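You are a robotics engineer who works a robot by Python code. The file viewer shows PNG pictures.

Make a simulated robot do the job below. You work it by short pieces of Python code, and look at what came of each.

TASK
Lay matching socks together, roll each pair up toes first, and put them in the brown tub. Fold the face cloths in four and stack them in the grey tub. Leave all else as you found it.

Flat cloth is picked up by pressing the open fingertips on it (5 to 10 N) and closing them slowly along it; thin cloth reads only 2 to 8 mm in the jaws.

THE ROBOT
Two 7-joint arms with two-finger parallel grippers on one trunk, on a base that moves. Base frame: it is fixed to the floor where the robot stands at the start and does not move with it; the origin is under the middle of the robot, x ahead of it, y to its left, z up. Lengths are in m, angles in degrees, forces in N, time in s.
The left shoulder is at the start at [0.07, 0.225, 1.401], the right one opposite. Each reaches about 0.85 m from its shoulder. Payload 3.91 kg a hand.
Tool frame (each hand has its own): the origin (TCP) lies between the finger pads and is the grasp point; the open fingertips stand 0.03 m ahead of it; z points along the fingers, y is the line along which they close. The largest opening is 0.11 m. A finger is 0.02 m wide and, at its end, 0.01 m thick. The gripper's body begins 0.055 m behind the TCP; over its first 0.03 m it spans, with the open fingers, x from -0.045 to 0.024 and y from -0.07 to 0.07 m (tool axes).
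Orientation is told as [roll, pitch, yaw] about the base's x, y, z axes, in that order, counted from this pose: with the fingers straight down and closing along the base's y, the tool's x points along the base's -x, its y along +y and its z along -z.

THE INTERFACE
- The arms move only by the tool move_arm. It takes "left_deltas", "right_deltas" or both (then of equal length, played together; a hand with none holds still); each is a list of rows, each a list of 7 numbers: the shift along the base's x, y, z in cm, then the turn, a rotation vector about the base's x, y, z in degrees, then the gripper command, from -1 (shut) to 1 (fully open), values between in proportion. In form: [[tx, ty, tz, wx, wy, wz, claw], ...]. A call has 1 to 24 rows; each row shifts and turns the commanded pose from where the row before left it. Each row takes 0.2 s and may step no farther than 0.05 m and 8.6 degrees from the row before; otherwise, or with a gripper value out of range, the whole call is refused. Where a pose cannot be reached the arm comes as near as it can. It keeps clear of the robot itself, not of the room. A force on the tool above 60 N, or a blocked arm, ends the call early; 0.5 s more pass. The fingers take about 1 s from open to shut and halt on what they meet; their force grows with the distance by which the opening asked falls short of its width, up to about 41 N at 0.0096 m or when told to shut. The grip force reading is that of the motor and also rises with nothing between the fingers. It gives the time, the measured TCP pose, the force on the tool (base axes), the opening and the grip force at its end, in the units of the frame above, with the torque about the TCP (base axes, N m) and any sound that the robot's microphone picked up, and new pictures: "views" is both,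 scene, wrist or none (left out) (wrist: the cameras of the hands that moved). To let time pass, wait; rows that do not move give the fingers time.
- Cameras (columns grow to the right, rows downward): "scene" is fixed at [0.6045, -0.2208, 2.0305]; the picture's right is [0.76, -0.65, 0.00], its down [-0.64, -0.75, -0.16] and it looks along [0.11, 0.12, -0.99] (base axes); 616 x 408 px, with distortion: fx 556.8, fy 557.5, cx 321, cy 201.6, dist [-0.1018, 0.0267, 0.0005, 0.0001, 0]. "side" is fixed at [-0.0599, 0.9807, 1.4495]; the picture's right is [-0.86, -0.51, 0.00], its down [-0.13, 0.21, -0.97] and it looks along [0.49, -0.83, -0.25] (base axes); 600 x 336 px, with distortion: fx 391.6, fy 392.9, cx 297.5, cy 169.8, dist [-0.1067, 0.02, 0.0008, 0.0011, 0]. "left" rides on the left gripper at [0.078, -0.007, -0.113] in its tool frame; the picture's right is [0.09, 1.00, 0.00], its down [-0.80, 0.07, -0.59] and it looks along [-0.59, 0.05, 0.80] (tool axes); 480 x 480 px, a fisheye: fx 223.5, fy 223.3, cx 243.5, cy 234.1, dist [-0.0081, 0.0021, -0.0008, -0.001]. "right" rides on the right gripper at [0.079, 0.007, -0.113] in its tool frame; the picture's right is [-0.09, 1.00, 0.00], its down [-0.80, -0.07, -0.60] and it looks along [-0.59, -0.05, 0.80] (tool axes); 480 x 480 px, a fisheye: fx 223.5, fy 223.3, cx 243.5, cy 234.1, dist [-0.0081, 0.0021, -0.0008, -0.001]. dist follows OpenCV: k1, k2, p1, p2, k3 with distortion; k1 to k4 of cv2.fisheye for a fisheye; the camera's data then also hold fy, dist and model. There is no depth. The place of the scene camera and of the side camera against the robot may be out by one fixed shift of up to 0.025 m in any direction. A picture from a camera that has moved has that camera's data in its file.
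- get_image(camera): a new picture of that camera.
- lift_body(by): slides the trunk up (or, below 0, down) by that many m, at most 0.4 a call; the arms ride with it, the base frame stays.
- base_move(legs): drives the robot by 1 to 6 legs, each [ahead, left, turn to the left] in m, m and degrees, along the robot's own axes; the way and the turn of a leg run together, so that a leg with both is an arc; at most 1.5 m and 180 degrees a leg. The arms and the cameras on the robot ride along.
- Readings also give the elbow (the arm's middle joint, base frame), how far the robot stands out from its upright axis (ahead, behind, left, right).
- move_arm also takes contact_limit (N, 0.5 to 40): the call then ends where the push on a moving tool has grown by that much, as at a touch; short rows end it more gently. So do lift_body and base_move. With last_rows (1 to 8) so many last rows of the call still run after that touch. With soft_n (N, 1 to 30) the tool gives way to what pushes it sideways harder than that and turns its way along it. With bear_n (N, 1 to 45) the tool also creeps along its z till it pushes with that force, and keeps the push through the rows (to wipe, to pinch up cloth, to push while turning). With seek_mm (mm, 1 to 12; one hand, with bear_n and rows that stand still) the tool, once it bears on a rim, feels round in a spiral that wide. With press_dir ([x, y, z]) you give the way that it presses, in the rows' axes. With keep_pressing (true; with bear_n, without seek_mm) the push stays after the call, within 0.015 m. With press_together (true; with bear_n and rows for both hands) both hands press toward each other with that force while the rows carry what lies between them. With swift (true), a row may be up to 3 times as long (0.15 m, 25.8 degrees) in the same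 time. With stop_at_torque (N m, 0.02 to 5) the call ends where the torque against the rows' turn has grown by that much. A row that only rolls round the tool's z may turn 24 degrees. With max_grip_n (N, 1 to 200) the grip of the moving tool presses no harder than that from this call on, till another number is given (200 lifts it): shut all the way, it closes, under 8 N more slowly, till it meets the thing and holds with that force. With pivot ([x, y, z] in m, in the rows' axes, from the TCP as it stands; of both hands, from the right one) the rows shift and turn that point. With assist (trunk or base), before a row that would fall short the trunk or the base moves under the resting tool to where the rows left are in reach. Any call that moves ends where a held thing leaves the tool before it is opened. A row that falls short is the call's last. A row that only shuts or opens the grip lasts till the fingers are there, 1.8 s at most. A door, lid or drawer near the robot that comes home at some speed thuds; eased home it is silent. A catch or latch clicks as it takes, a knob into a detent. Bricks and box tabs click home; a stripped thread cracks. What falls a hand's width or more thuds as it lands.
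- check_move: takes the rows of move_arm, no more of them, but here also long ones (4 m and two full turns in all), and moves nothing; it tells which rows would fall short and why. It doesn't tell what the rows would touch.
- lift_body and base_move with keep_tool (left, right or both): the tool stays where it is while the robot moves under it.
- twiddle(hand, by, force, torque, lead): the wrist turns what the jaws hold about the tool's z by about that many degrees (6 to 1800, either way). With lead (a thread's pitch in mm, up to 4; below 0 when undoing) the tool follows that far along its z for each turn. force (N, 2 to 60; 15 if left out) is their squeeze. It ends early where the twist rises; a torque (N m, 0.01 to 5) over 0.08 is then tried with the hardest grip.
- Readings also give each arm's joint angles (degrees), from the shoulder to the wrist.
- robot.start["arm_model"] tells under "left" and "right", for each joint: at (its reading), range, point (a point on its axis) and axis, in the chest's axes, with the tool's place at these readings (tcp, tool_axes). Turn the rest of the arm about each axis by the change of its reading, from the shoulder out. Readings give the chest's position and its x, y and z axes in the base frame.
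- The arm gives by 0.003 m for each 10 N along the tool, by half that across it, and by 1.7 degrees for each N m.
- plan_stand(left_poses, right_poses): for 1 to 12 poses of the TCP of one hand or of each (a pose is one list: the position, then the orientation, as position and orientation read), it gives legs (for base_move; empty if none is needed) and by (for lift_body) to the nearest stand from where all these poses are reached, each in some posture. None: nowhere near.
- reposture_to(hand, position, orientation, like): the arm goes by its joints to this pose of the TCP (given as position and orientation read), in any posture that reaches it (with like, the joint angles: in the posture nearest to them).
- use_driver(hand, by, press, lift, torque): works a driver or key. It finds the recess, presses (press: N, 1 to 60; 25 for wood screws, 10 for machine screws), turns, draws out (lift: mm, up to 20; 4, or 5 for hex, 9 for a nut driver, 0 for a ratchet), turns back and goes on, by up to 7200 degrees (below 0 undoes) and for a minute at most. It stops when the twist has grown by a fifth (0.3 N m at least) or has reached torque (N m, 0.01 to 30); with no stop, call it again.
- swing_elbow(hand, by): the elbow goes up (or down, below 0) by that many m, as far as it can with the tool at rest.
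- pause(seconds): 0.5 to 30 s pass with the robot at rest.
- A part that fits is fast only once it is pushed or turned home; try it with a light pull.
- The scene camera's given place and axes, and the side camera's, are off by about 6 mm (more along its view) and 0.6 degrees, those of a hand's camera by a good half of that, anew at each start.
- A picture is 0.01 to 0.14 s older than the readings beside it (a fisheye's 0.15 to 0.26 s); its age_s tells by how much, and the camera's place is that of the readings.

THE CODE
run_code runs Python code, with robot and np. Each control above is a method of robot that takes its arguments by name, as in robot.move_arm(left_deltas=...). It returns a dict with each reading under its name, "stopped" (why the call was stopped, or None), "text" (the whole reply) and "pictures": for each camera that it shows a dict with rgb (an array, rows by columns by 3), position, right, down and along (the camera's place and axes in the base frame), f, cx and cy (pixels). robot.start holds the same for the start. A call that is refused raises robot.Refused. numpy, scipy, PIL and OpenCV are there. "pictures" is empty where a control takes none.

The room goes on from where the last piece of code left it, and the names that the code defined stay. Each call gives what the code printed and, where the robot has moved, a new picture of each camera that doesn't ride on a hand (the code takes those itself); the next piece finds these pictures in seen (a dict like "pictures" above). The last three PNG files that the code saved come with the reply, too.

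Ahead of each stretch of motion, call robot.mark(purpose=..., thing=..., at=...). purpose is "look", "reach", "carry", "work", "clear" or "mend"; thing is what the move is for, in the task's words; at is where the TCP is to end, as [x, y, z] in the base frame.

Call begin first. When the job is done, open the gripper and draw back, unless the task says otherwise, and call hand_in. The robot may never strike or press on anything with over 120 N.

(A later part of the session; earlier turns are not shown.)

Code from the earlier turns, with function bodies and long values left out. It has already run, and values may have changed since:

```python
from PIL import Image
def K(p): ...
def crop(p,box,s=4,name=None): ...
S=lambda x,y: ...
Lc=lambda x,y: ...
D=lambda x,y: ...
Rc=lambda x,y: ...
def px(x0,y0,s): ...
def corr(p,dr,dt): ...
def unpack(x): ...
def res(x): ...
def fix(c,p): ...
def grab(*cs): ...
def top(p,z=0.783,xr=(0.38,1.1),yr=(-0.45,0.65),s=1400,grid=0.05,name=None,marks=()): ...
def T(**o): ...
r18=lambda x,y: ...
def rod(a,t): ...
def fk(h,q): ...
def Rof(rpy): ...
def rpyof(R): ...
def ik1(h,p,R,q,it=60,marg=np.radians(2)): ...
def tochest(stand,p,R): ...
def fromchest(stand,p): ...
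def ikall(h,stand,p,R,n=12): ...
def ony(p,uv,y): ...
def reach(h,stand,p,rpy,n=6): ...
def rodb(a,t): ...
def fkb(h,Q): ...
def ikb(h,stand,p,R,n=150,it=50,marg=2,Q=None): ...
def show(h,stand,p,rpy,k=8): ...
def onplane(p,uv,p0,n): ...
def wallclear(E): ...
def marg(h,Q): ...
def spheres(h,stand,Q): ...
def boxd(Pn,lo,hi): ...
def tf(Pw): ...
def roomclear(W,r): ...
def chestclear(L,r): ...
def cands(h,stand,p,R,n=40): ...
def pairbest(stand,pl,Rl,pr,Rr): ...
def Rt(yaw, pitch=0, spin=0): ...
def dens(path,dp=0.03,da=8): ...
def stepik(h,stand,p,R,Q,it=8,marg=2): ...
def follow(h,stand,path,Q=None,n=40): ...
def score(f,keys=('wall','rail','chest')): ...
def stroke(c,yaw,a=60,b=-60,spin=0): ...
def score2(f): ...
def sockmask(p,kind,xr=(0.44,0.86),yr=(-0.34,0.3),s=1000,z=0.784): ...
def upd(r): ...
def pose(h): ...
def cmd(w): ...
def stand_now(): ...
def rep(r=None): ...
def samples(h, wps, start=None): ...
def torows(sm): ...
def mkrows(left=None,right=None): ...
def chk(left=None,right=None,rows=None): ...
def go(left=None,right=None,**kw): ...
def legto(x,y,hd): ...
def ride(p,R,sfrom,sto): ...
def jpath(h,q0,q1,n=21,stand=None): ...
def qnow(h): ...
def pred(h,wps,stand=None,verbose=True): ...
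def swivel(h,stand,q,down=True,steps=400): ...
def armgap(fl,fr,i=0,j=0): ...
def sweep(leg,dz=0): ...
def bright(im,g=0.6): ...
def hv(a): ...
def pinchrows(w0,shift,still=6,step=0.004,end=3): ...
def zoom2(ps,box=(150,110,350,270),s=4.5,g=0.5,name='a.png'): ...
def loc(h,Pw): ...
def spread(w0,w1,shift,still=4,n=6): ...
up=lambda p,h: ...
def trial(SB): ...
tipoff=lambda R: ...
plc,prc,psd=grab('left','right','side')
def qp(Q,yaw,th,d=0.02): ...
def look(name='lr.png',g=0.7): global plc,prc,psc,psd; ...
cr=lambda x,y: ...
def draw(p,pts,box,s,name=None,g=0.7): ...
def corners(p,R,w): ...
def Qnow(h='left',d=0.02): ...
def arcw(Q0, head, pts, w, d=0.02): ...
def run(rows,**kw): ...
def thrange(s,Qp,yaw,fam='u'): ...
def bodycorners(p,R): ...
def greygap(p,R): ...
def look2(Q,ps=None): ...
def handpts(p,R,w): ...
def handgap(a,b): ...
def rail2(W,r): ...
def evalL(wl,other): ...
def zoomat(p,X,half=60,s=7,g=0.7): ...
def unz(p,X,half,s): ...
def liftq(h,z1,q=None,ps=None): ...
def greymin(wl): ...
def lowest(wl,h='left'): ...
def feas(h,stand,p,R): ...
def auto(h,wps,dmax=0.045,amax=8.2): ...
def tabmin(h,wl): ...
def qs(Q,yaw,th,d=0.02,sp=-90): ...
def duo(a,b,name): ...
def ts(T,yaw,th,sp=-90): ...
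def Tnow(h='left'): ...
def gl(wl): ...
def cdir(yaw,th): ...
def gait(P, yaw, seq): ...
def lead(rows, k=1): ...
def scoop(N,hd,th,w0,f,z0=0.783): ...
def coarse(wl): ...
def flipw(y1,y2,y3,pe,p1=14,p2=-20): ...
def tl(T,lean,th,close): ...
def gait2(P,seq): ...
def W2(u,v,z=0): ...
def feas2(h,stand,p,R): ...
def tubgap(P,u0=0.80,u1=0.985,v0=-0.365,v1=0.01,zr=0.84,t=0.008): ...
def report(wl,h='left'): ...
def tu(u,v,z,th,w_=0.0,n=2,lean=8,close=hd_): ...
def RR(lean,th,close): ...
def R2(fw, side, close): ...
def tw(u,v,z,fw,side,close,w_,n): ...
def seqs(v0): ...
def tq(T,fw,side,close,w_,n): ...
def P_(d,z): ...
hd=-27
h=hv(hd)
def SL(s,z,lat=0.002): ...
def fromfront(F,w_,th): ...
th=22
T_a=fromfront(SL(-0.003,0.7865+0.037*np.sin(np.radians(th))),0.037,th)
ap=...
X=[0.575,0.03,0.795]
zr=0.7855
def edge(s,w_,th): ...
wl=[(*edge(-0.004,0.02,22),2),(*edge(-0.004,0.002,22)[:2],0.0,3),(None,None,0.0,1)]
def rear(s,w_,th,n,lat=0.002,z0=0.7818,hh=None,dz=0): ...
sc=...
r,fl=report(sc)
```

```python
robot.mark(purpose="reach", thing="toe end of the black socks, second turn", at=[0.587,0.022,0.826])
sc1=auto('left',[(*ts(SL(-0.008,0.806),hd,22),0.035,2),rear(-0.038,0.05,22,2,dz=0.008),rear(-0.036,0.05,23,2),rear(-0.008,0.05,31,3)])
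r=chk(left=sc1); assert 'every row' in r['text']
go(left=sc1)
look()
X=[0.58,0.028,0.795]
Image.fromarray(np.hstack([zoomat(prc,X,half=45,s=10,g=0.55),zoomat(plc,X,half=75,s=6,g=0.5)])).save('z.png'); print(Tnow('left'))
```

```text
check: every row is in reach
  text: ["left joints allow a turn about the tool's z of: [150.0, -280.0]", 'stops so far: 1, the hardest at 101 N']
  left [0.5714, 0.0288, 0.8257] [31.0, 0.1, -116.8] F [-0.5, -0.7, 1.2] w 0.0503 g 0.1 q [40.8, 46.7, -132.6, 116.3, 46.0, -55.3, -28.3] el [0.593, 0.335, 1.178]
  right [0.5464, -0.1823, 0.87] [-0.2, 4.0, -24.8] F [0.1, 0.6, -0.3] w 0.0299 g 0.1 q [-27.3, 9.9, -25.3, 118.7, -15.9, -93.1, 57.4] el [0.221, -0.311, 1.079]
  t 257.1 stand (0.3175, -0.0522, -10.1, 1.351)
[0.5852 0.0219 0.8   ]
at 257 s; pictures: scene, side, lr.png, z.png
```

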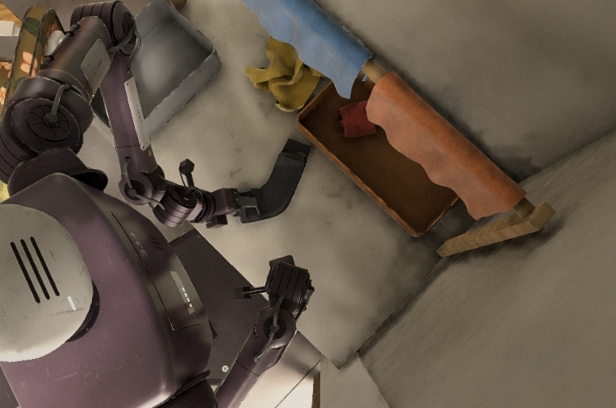

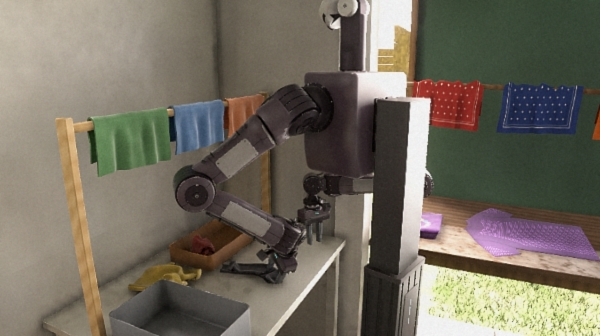

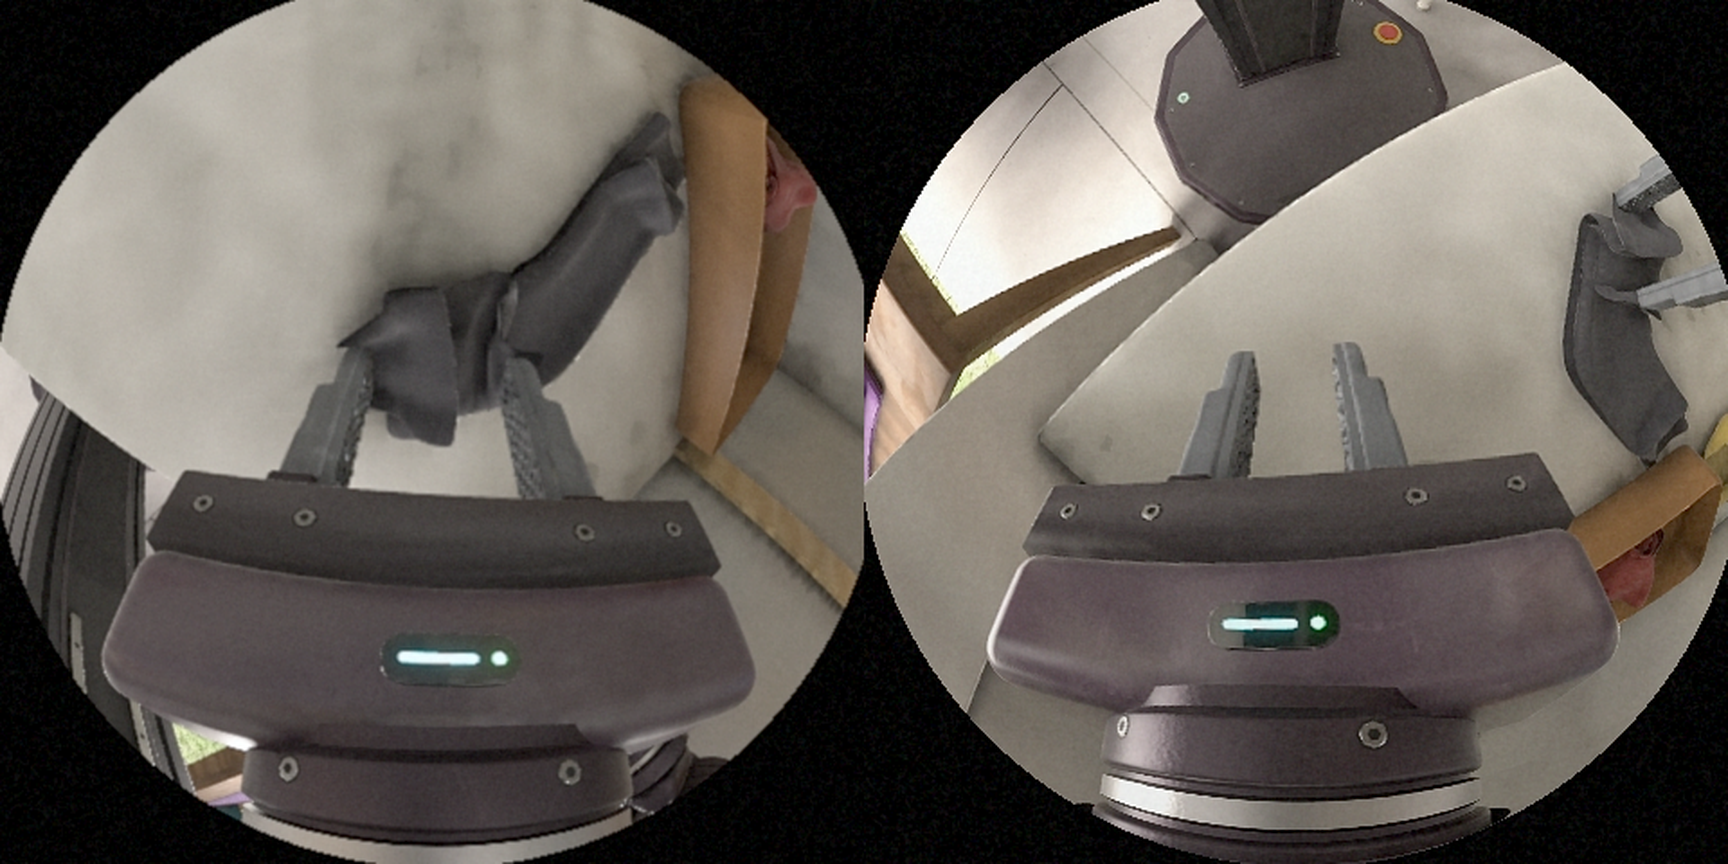

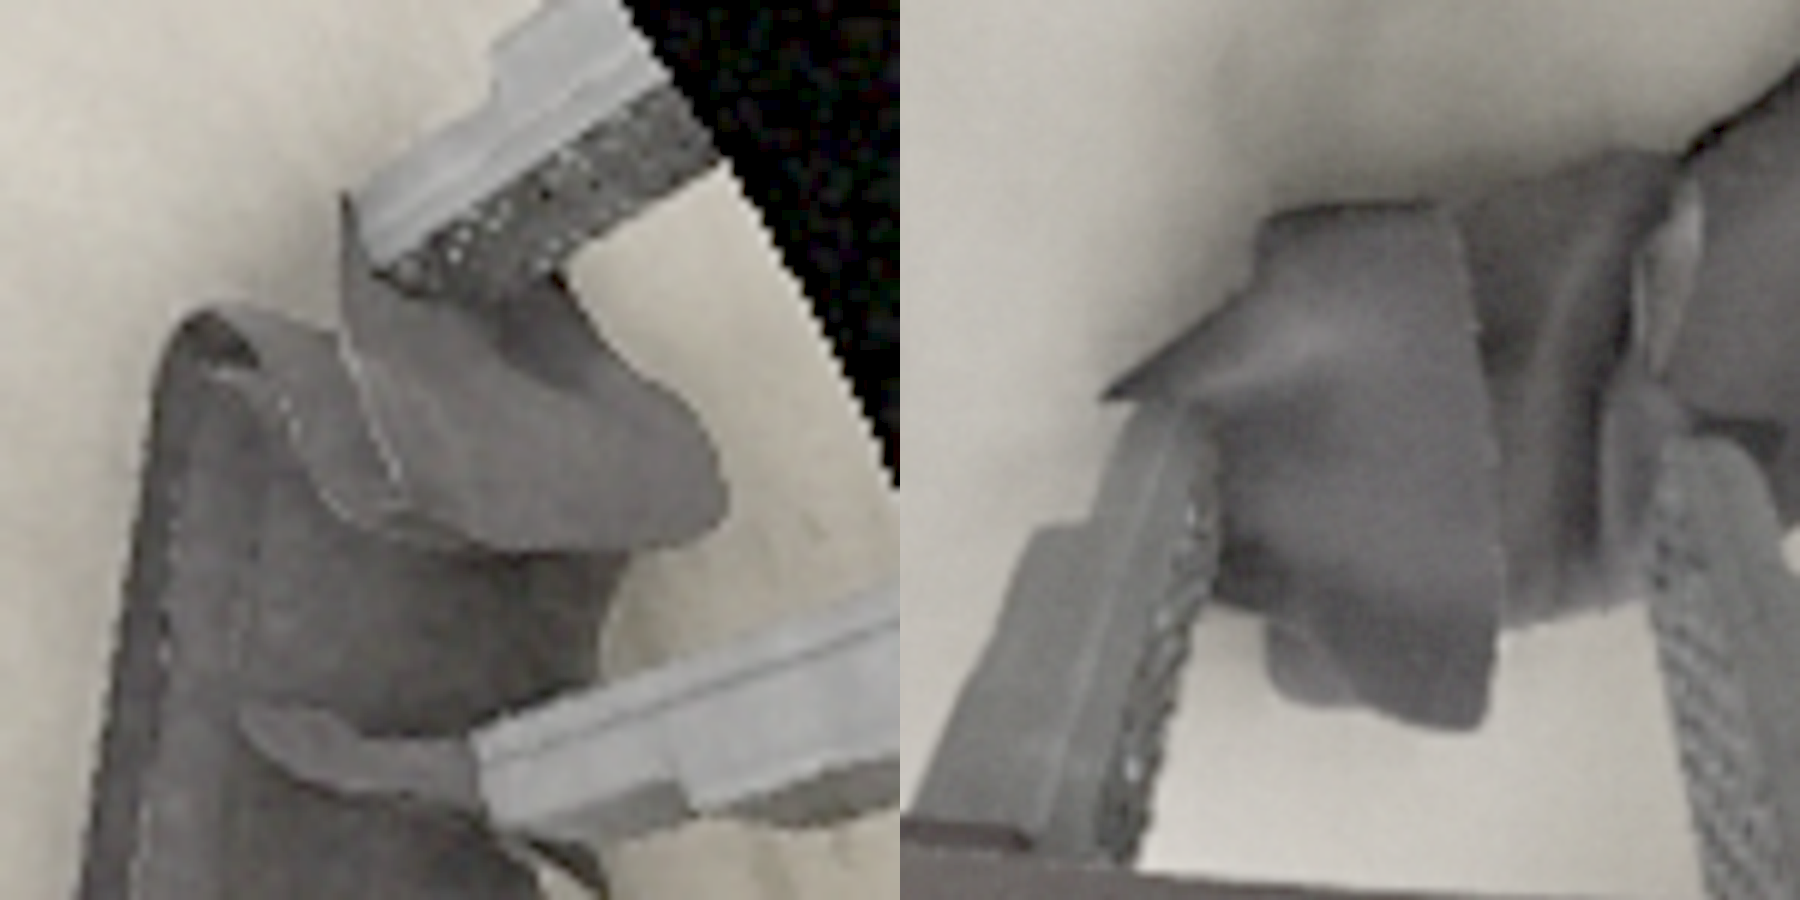

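```python
def rearz(s,z,w_,th,n,lat=0.003,hh=None):
    hh=hd if hh is None else hh
    return (*ts(SL(s,z,lat)+w_/2*cdir(hh,th),hh,th),w_,n)
pt=auto('left',[rearz(0.002,0.796,0.05,29,2),rearz(0.012,0.804,0.048,23,2),rearz(0.026,0.808,0.044,15,2),rearz(0.042,0.805,0.04,8,2),rearz(0.058,0.798,0.036,2,2)])
r,fl=report(pt); assert 'every row' in r['text']
robot.mark(purpose="mend", thing="bent-back toe tip of the black socks", at=[0.64,-0.005,0.829])
go(left=pt)
look()
X=[0.605,0.015,0.795]
Image.fromarray(np.hstack([zoomat(prc,X,half=45,s=10,g=0.55),zoomat(plc,X,half=75,s=6,g=0.5)])).save('z.png'); print(Tnow('left'))
```

```text
pred left err 0.0000 [ 33.  36. -76. 101. -70. -48.  33.] el [0.6  0.29 1.14] {'wall': 0.301, 'rail': 0.106, 'postL': 0.171, 'back': 0.34, 'grey': 0.147, 'brown': 0.11, 'chest': 0.106}
 grey 0.15 tub 0.105 rail 0.114 hand 0.084 low 0.781 rows 10
check: every row is in reach
  text: ["left joints allow a turn about the tool's z of: [240.0, -330.0]", 'stops so far: 1, the hardest at 101 N']
  left [0.6398, -0.0042, 0.828] [1.7, 0.2, -117.2] F [-1.3, -1.4, 1.5] w 0.0354 g 0.0 q [31.6, 36.4, -73.9, 102.0, -71.5, -49.1, 32.7] el [0.59, 0.289, 1.138]
  right [0.5459, -0.1824, 0.87] [-0.2, 4.0, -24.8] F [0.1, 0.6, -0.3] w 0.0299 g 0.2 q [-27.4, 10.0, -25.4, 118.9, -15.9, -93.2, 57.5] el [0.221, -0.311, 1.079]
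  t 259.8 stand (0.3175, -0.0522, -10.1, 1.3504)
[ 0.6406 -0.0045  0.798 ]
at 260 s; pictures: scene, side, lr.png, z.png
```

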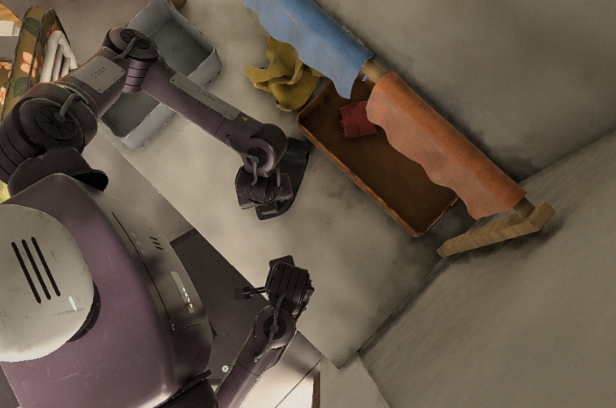

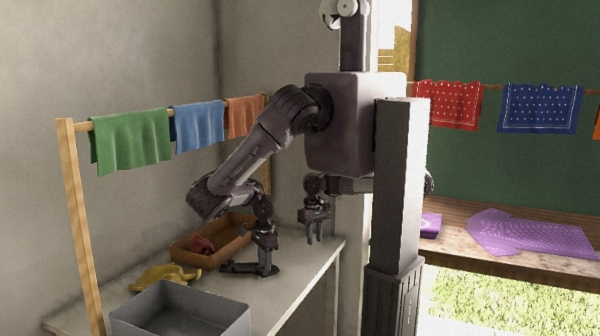

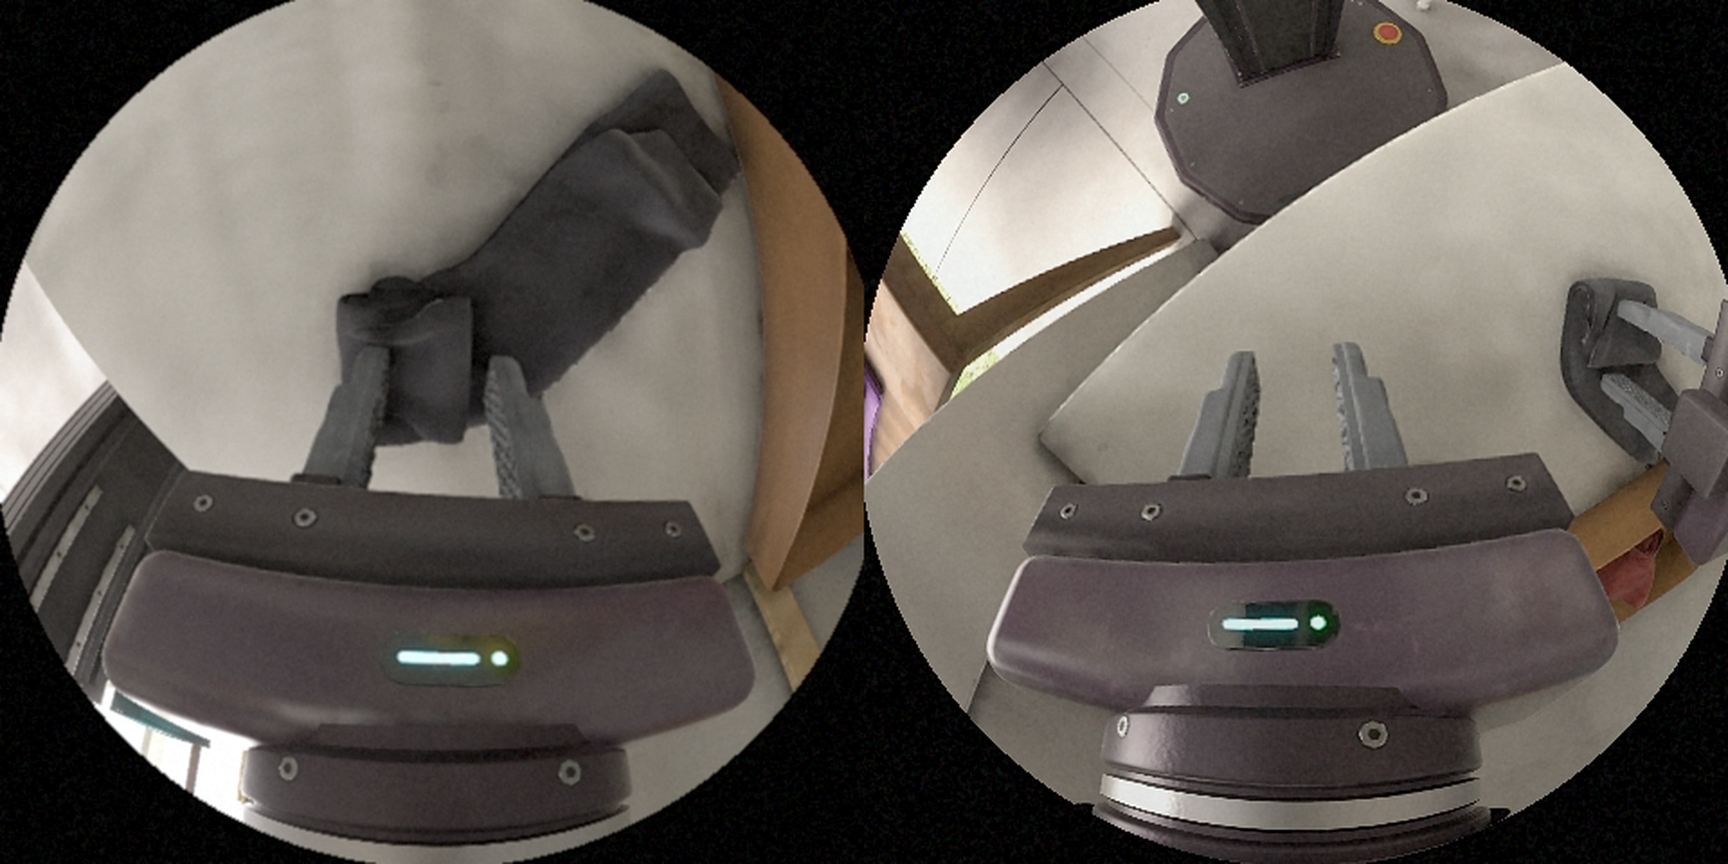

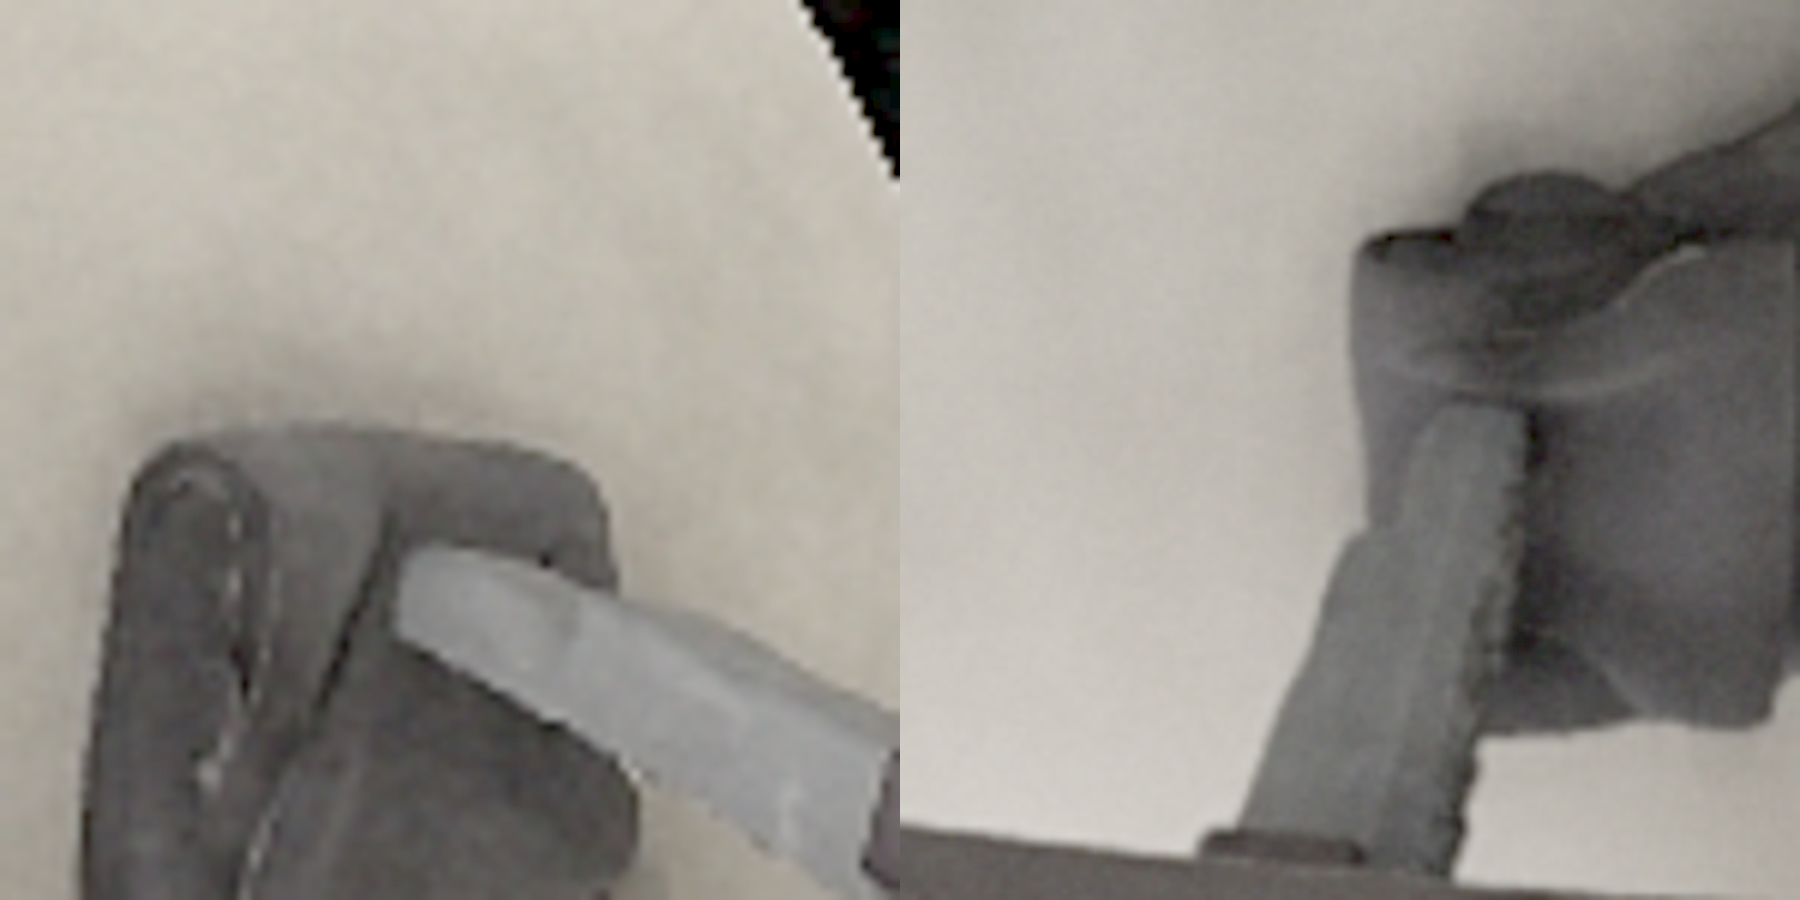

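```python
a=top(plc,z=0.795,xr=(0.56,0.80),yr=(-0.06,0.10),s=4500,grid=0.02); b=top(prc,z=0.787,xr=(0.56,0.80),yr=(-0.06,0.10),s=4500,grid=0.02)
Image.fromarray(np.hstack([bright(a,0.55),bright(b,0.55)])).save('t.png')
X=[0.63,0.005,0.795]
Image.fromarray(np.hstack([zoomat(prc,X,half=45,s=10,g=0.55),zoomat(psd,X,half=25,s=18,g=0.5)])).save('z.png')
```

```text
at 260 s; pictures: t.png, z.png
```

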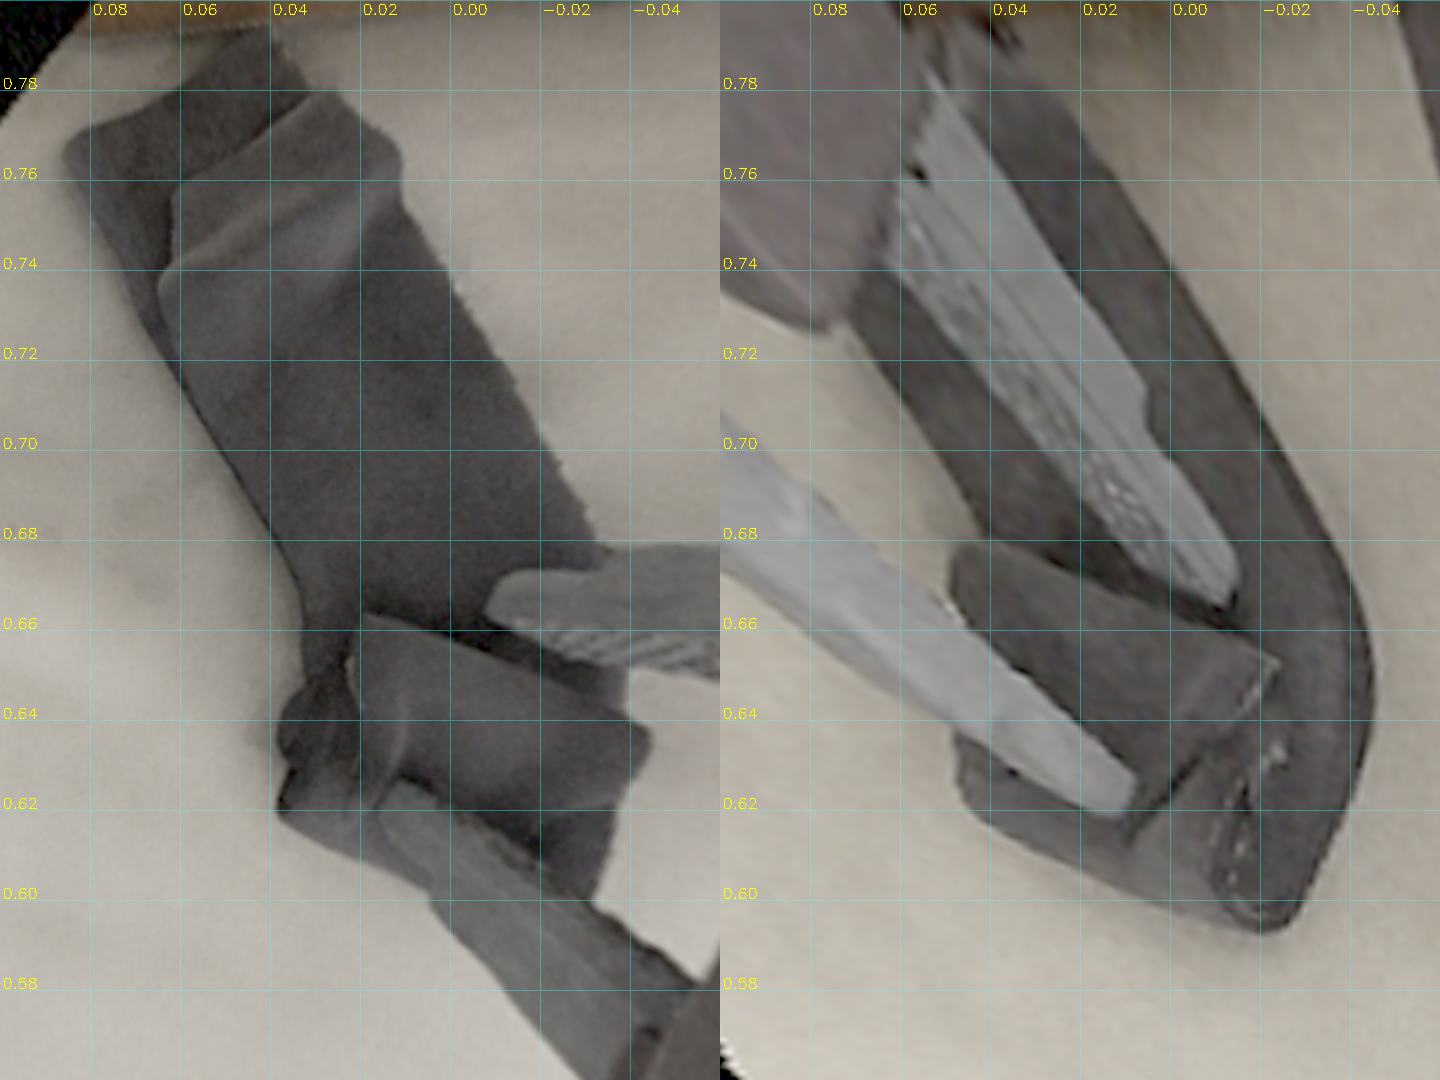

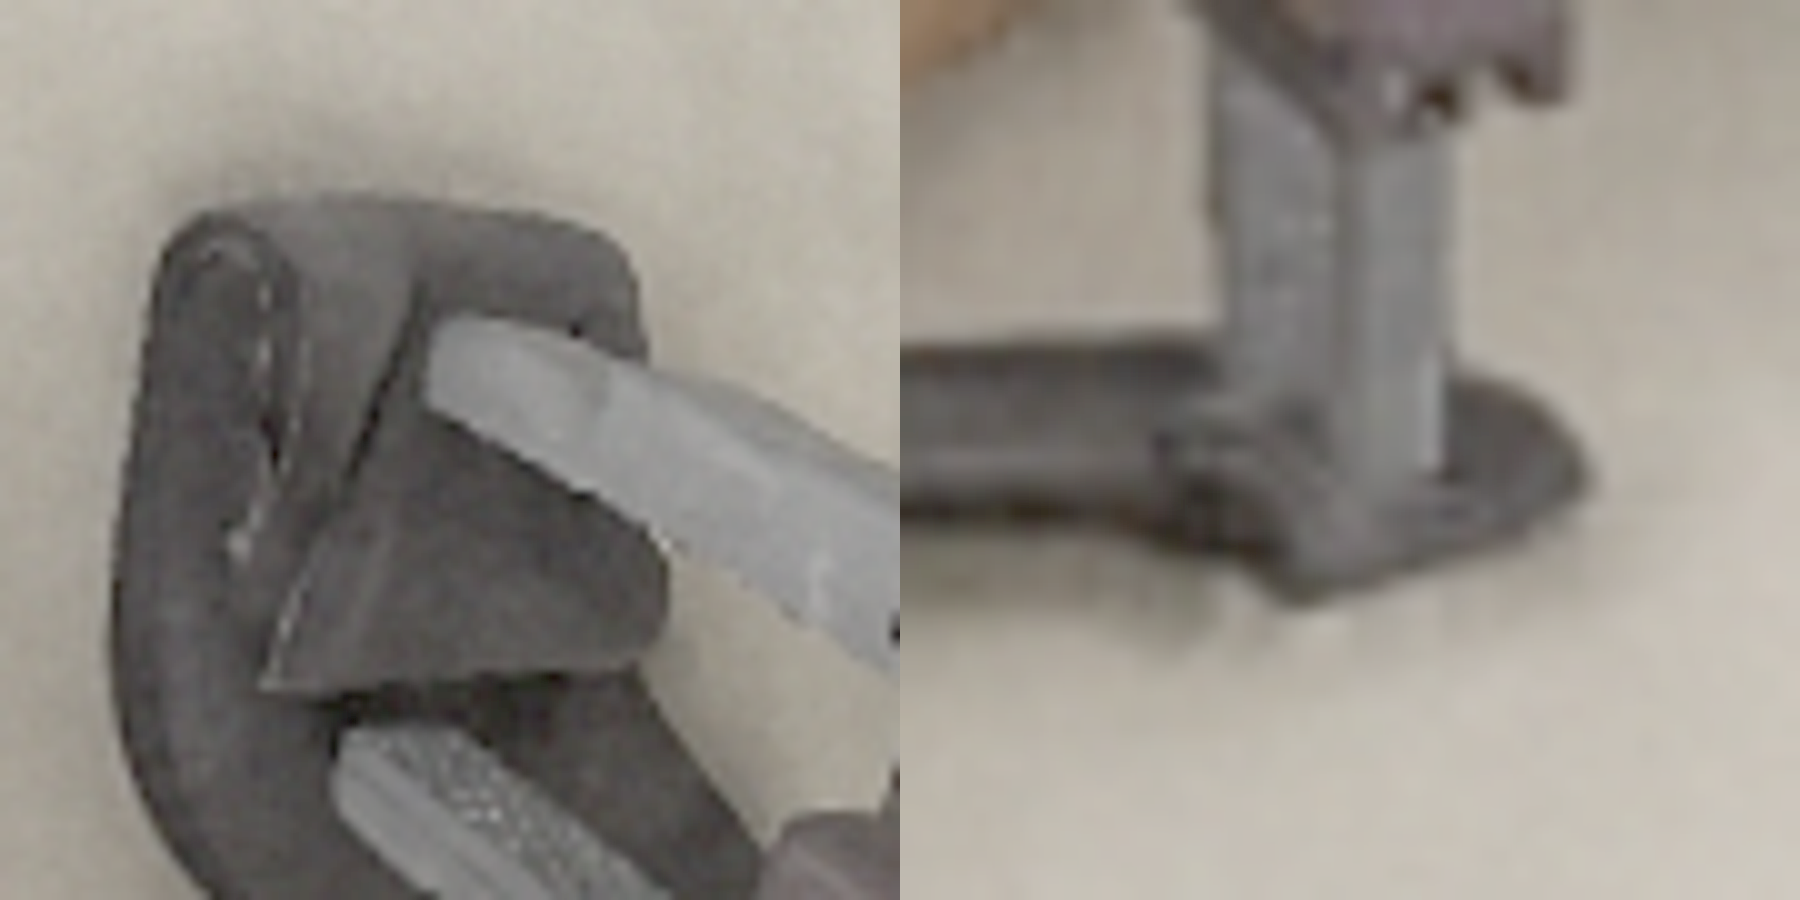

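```python
hd=-20; h=hv(hd); l=hv(hd+90)
Tw=np.array([0.630,0.0,0.786])
wl=auto('left',[(*ts((0.641,-0.004,0.812),-25,2),0.04,1),(*ts((0.630,0.0,0.813),-22,3),0.066,2),(*ts(Tw+[0,0,0.012],hd,4),0.066,2),(*ts(Tw,hd,4),0.066,1)])
r,fl=report(wl); assert 'every row' in r['text']
robot.mark(purpose="reach", thing="toe end of the black socks, second turn", at=[0.628,0.001,0.816])
rows=mkrows(left=wl)['left']; rows[1][6]=cmd(0.066); rows[0][6]=cmd(0.05)
run({'left':rows})
look()
X=[0.63,0.005,0.795]
Image.fromarray(np.hstack([zoomat(prc,X,half=45,s=10,g=0.55),zoomat(plc,X,half=75,s=6,g=0.5)])).save('z.png'); print(Tnow('left'))
```

```text
pred left err 0.0000 [ 28.  38. -75. 103. -64. -52.  35.] el [0.58 0.3  1.13] {'wall': 0.301, 'rail': 0.106, 'postL': 0.215, 'back': 0.338, 'grey': 0.19, 'brown': 0.11, 'chest': 0.148}
 grey 0.209 tub 0.104 rail 0.119 hand 0.084 low 0.783 rows 6
check: every row is in reach
  text: ["left joints allow a turn about the tool's z of: [250.0, -310.0]", 'stops so far: 1, the hardest at 101 N']
  left [0.6286, 0.0011, 0.8161] [4.4, 0.1, -109.9] F [-1.4, -1.9, 2.2] w 0.0663 g 0.1 q [28.1, 39.0, -74.9, 104.0, -62.9, -52.7, 34.1] el [0.575, 0.303, 1.137]
  right [0.5463, -0.1824, 0.87] [-0.2, 4.0, -24.8] F [0.0, 0.6, -0.3] w 0.0299 g 0.0 q [-27.4, 10.0, -25.4, 118.9, -15.9, -93.2, 57.5] el [0.221, -0.311, 1.079]
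  t 261.4 stand (0.3176, -0.0523, -10.1, 1.3504)
[0.6308 0.0004 0.7862]
at 261 s; pictures: scene, side, lr.png, z.png
```

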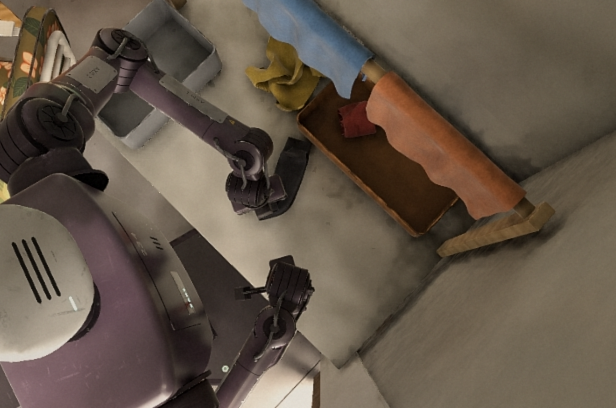

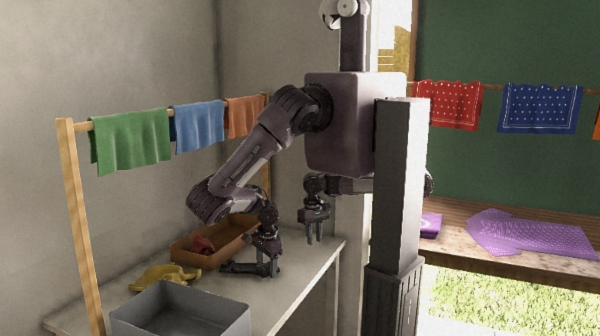

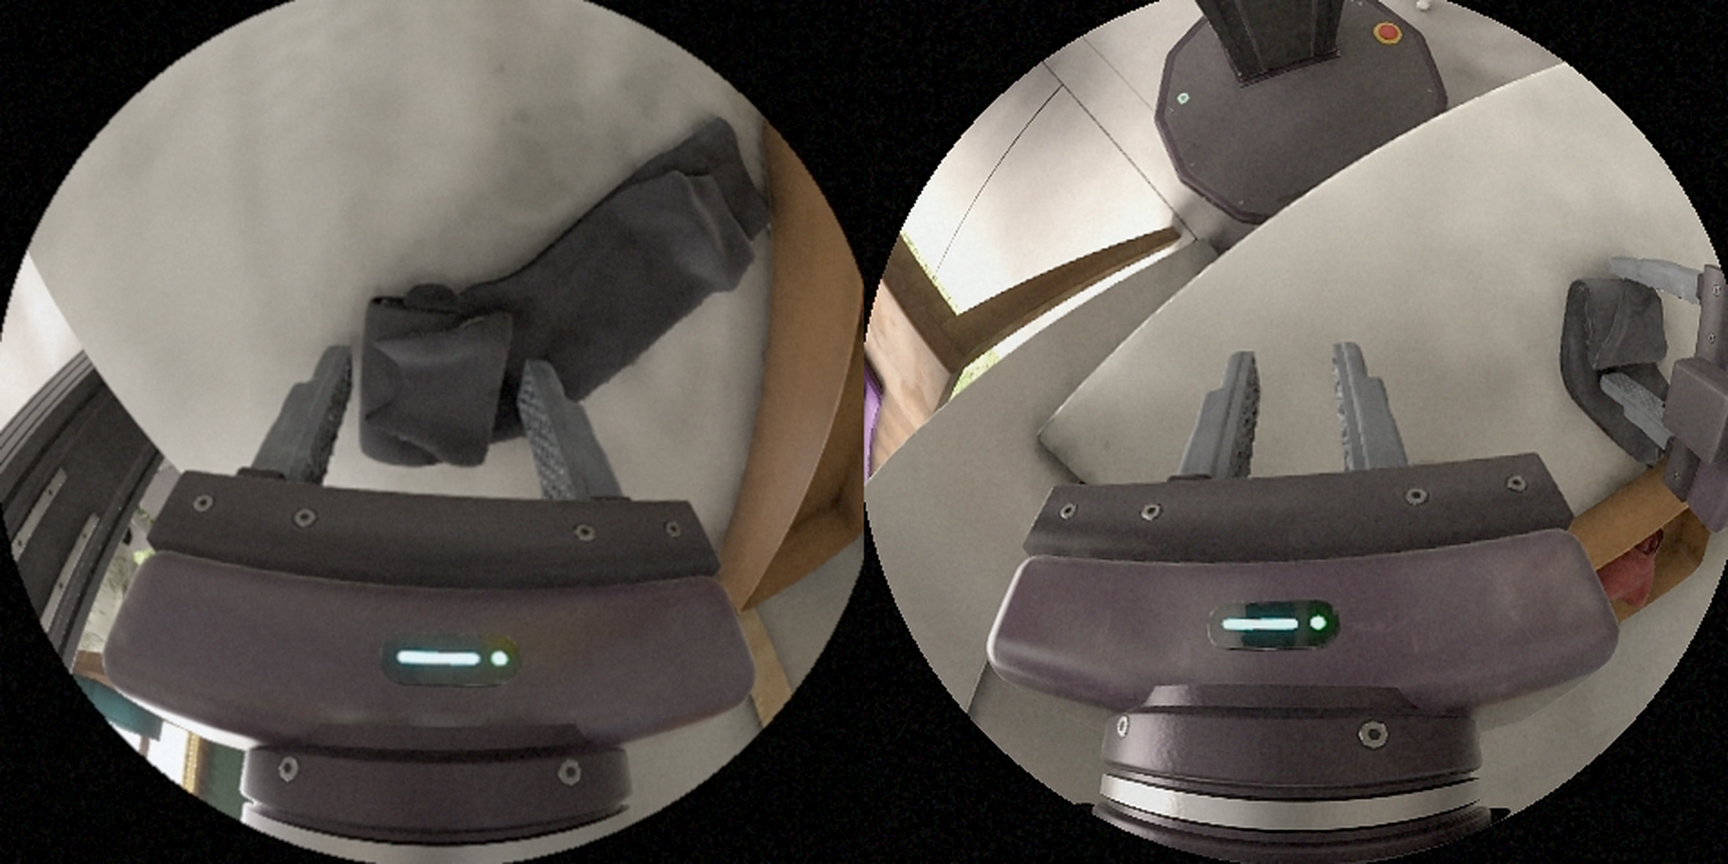

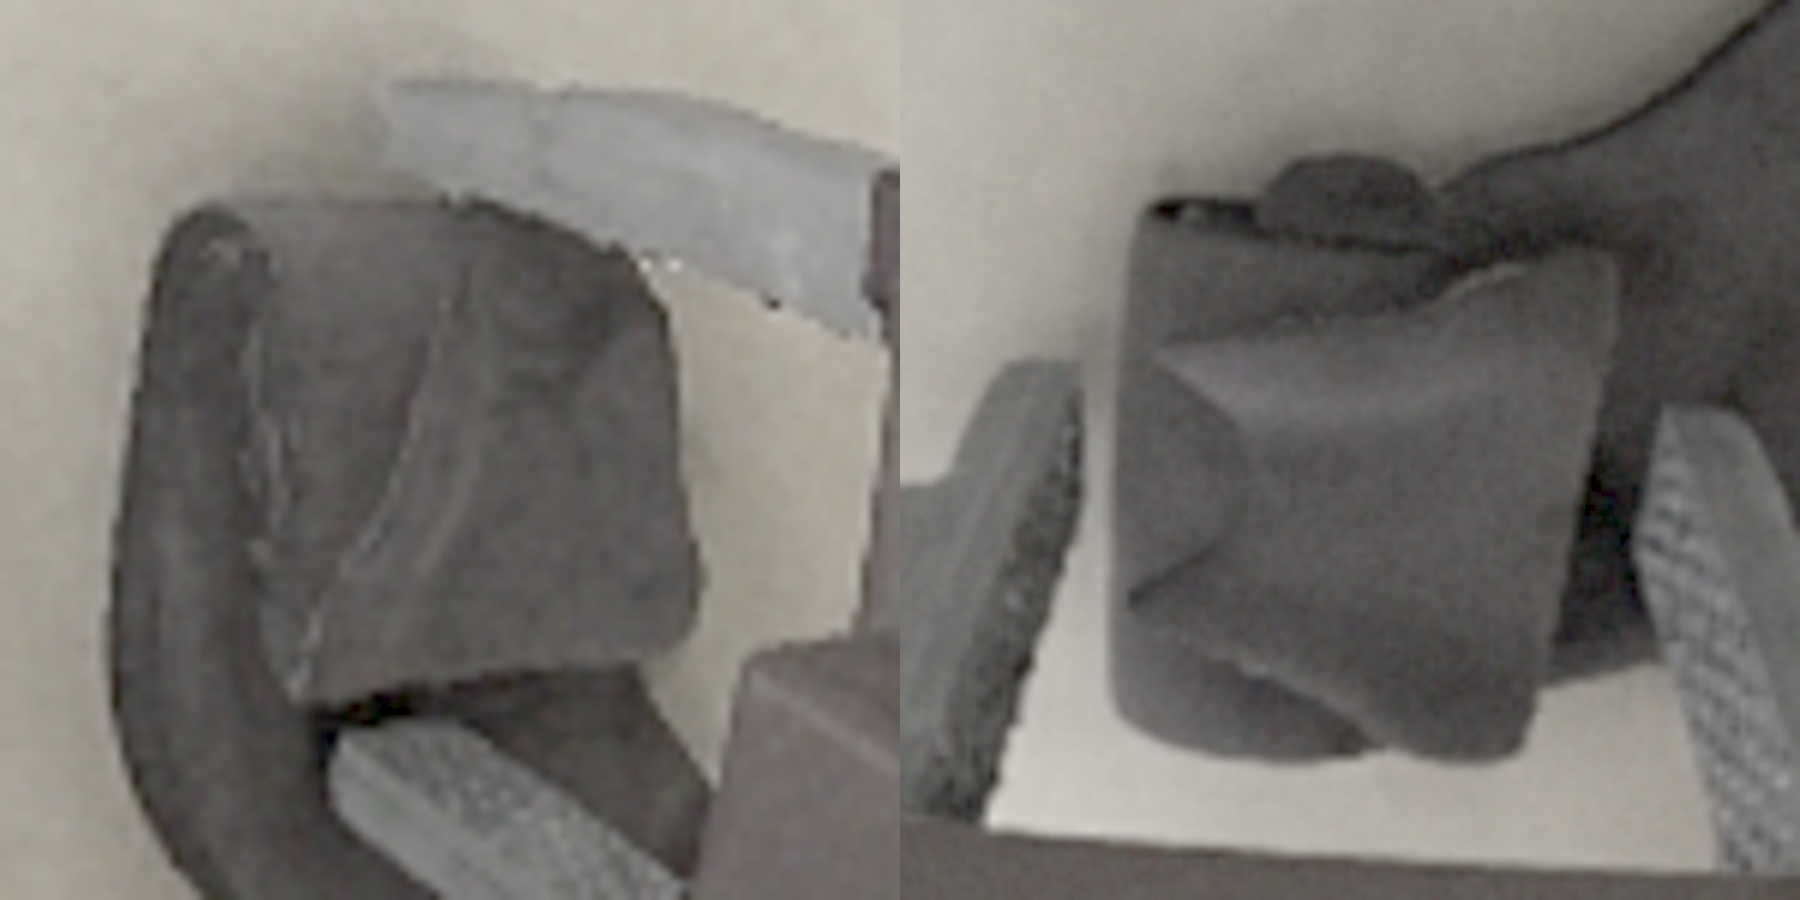

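```python
robot.mark(purpose="work", thing="black socks, second turn", at=[0.655,0.0,0.83])
wl=[(*ts((0.6255,0.0024,0.7875),hd,4),0.036,3),(*ts((0.620,0.0044,0.788),hd,4),0.0,4),(None,None,0.0,1)]
r=chk(left=wl); assert 'every row' in r['text']
run({'left':lead(mkrows(left=wl)['left'])})
look()
X=[0.625,0.005,0.80]
Image.fromarray(np.hstack([zoomat(prc,X,half=45,s=10,g=0.55),zoomat(plc,X,half=75,s=6,g=0.5)])).save('z.png'); print(Tnow('left'))
```

```text
check: every row is in reach
  text: ["left joints allow a turn about the tool's z of: [250.0, -310.0]", 'stops so far: 1, the hardest at 101 N']
  left [0.6177, 0.0049, 0.8175] [3.5, -0.4, -110.1] F [-0.3, -1.6, 2.2] w 0.0088 g 41.0 q [27.3, 39.9, -74.9, 105.5, -63.3, -52.4, 34.7] el [0.572, 0.308, 1.137]
  right [0.5463, -0.1824, 0.87] [-0.2, 4.0, -24.8] F [0.0, 0.7, -0.3] w 0.0299 g 0.1 q [-27.4, 10.0, -25.3, 118.9, -15.9, -93.2, 57.5] el [0.221, -0.311, 1.079]
  t 263.1 stand (0.3176, -0.0523, -10.1, 1.3504)
[0.6193 0.0041 0.7876]
at 265 s; pictures: scene, side, lr.png, z.png
```

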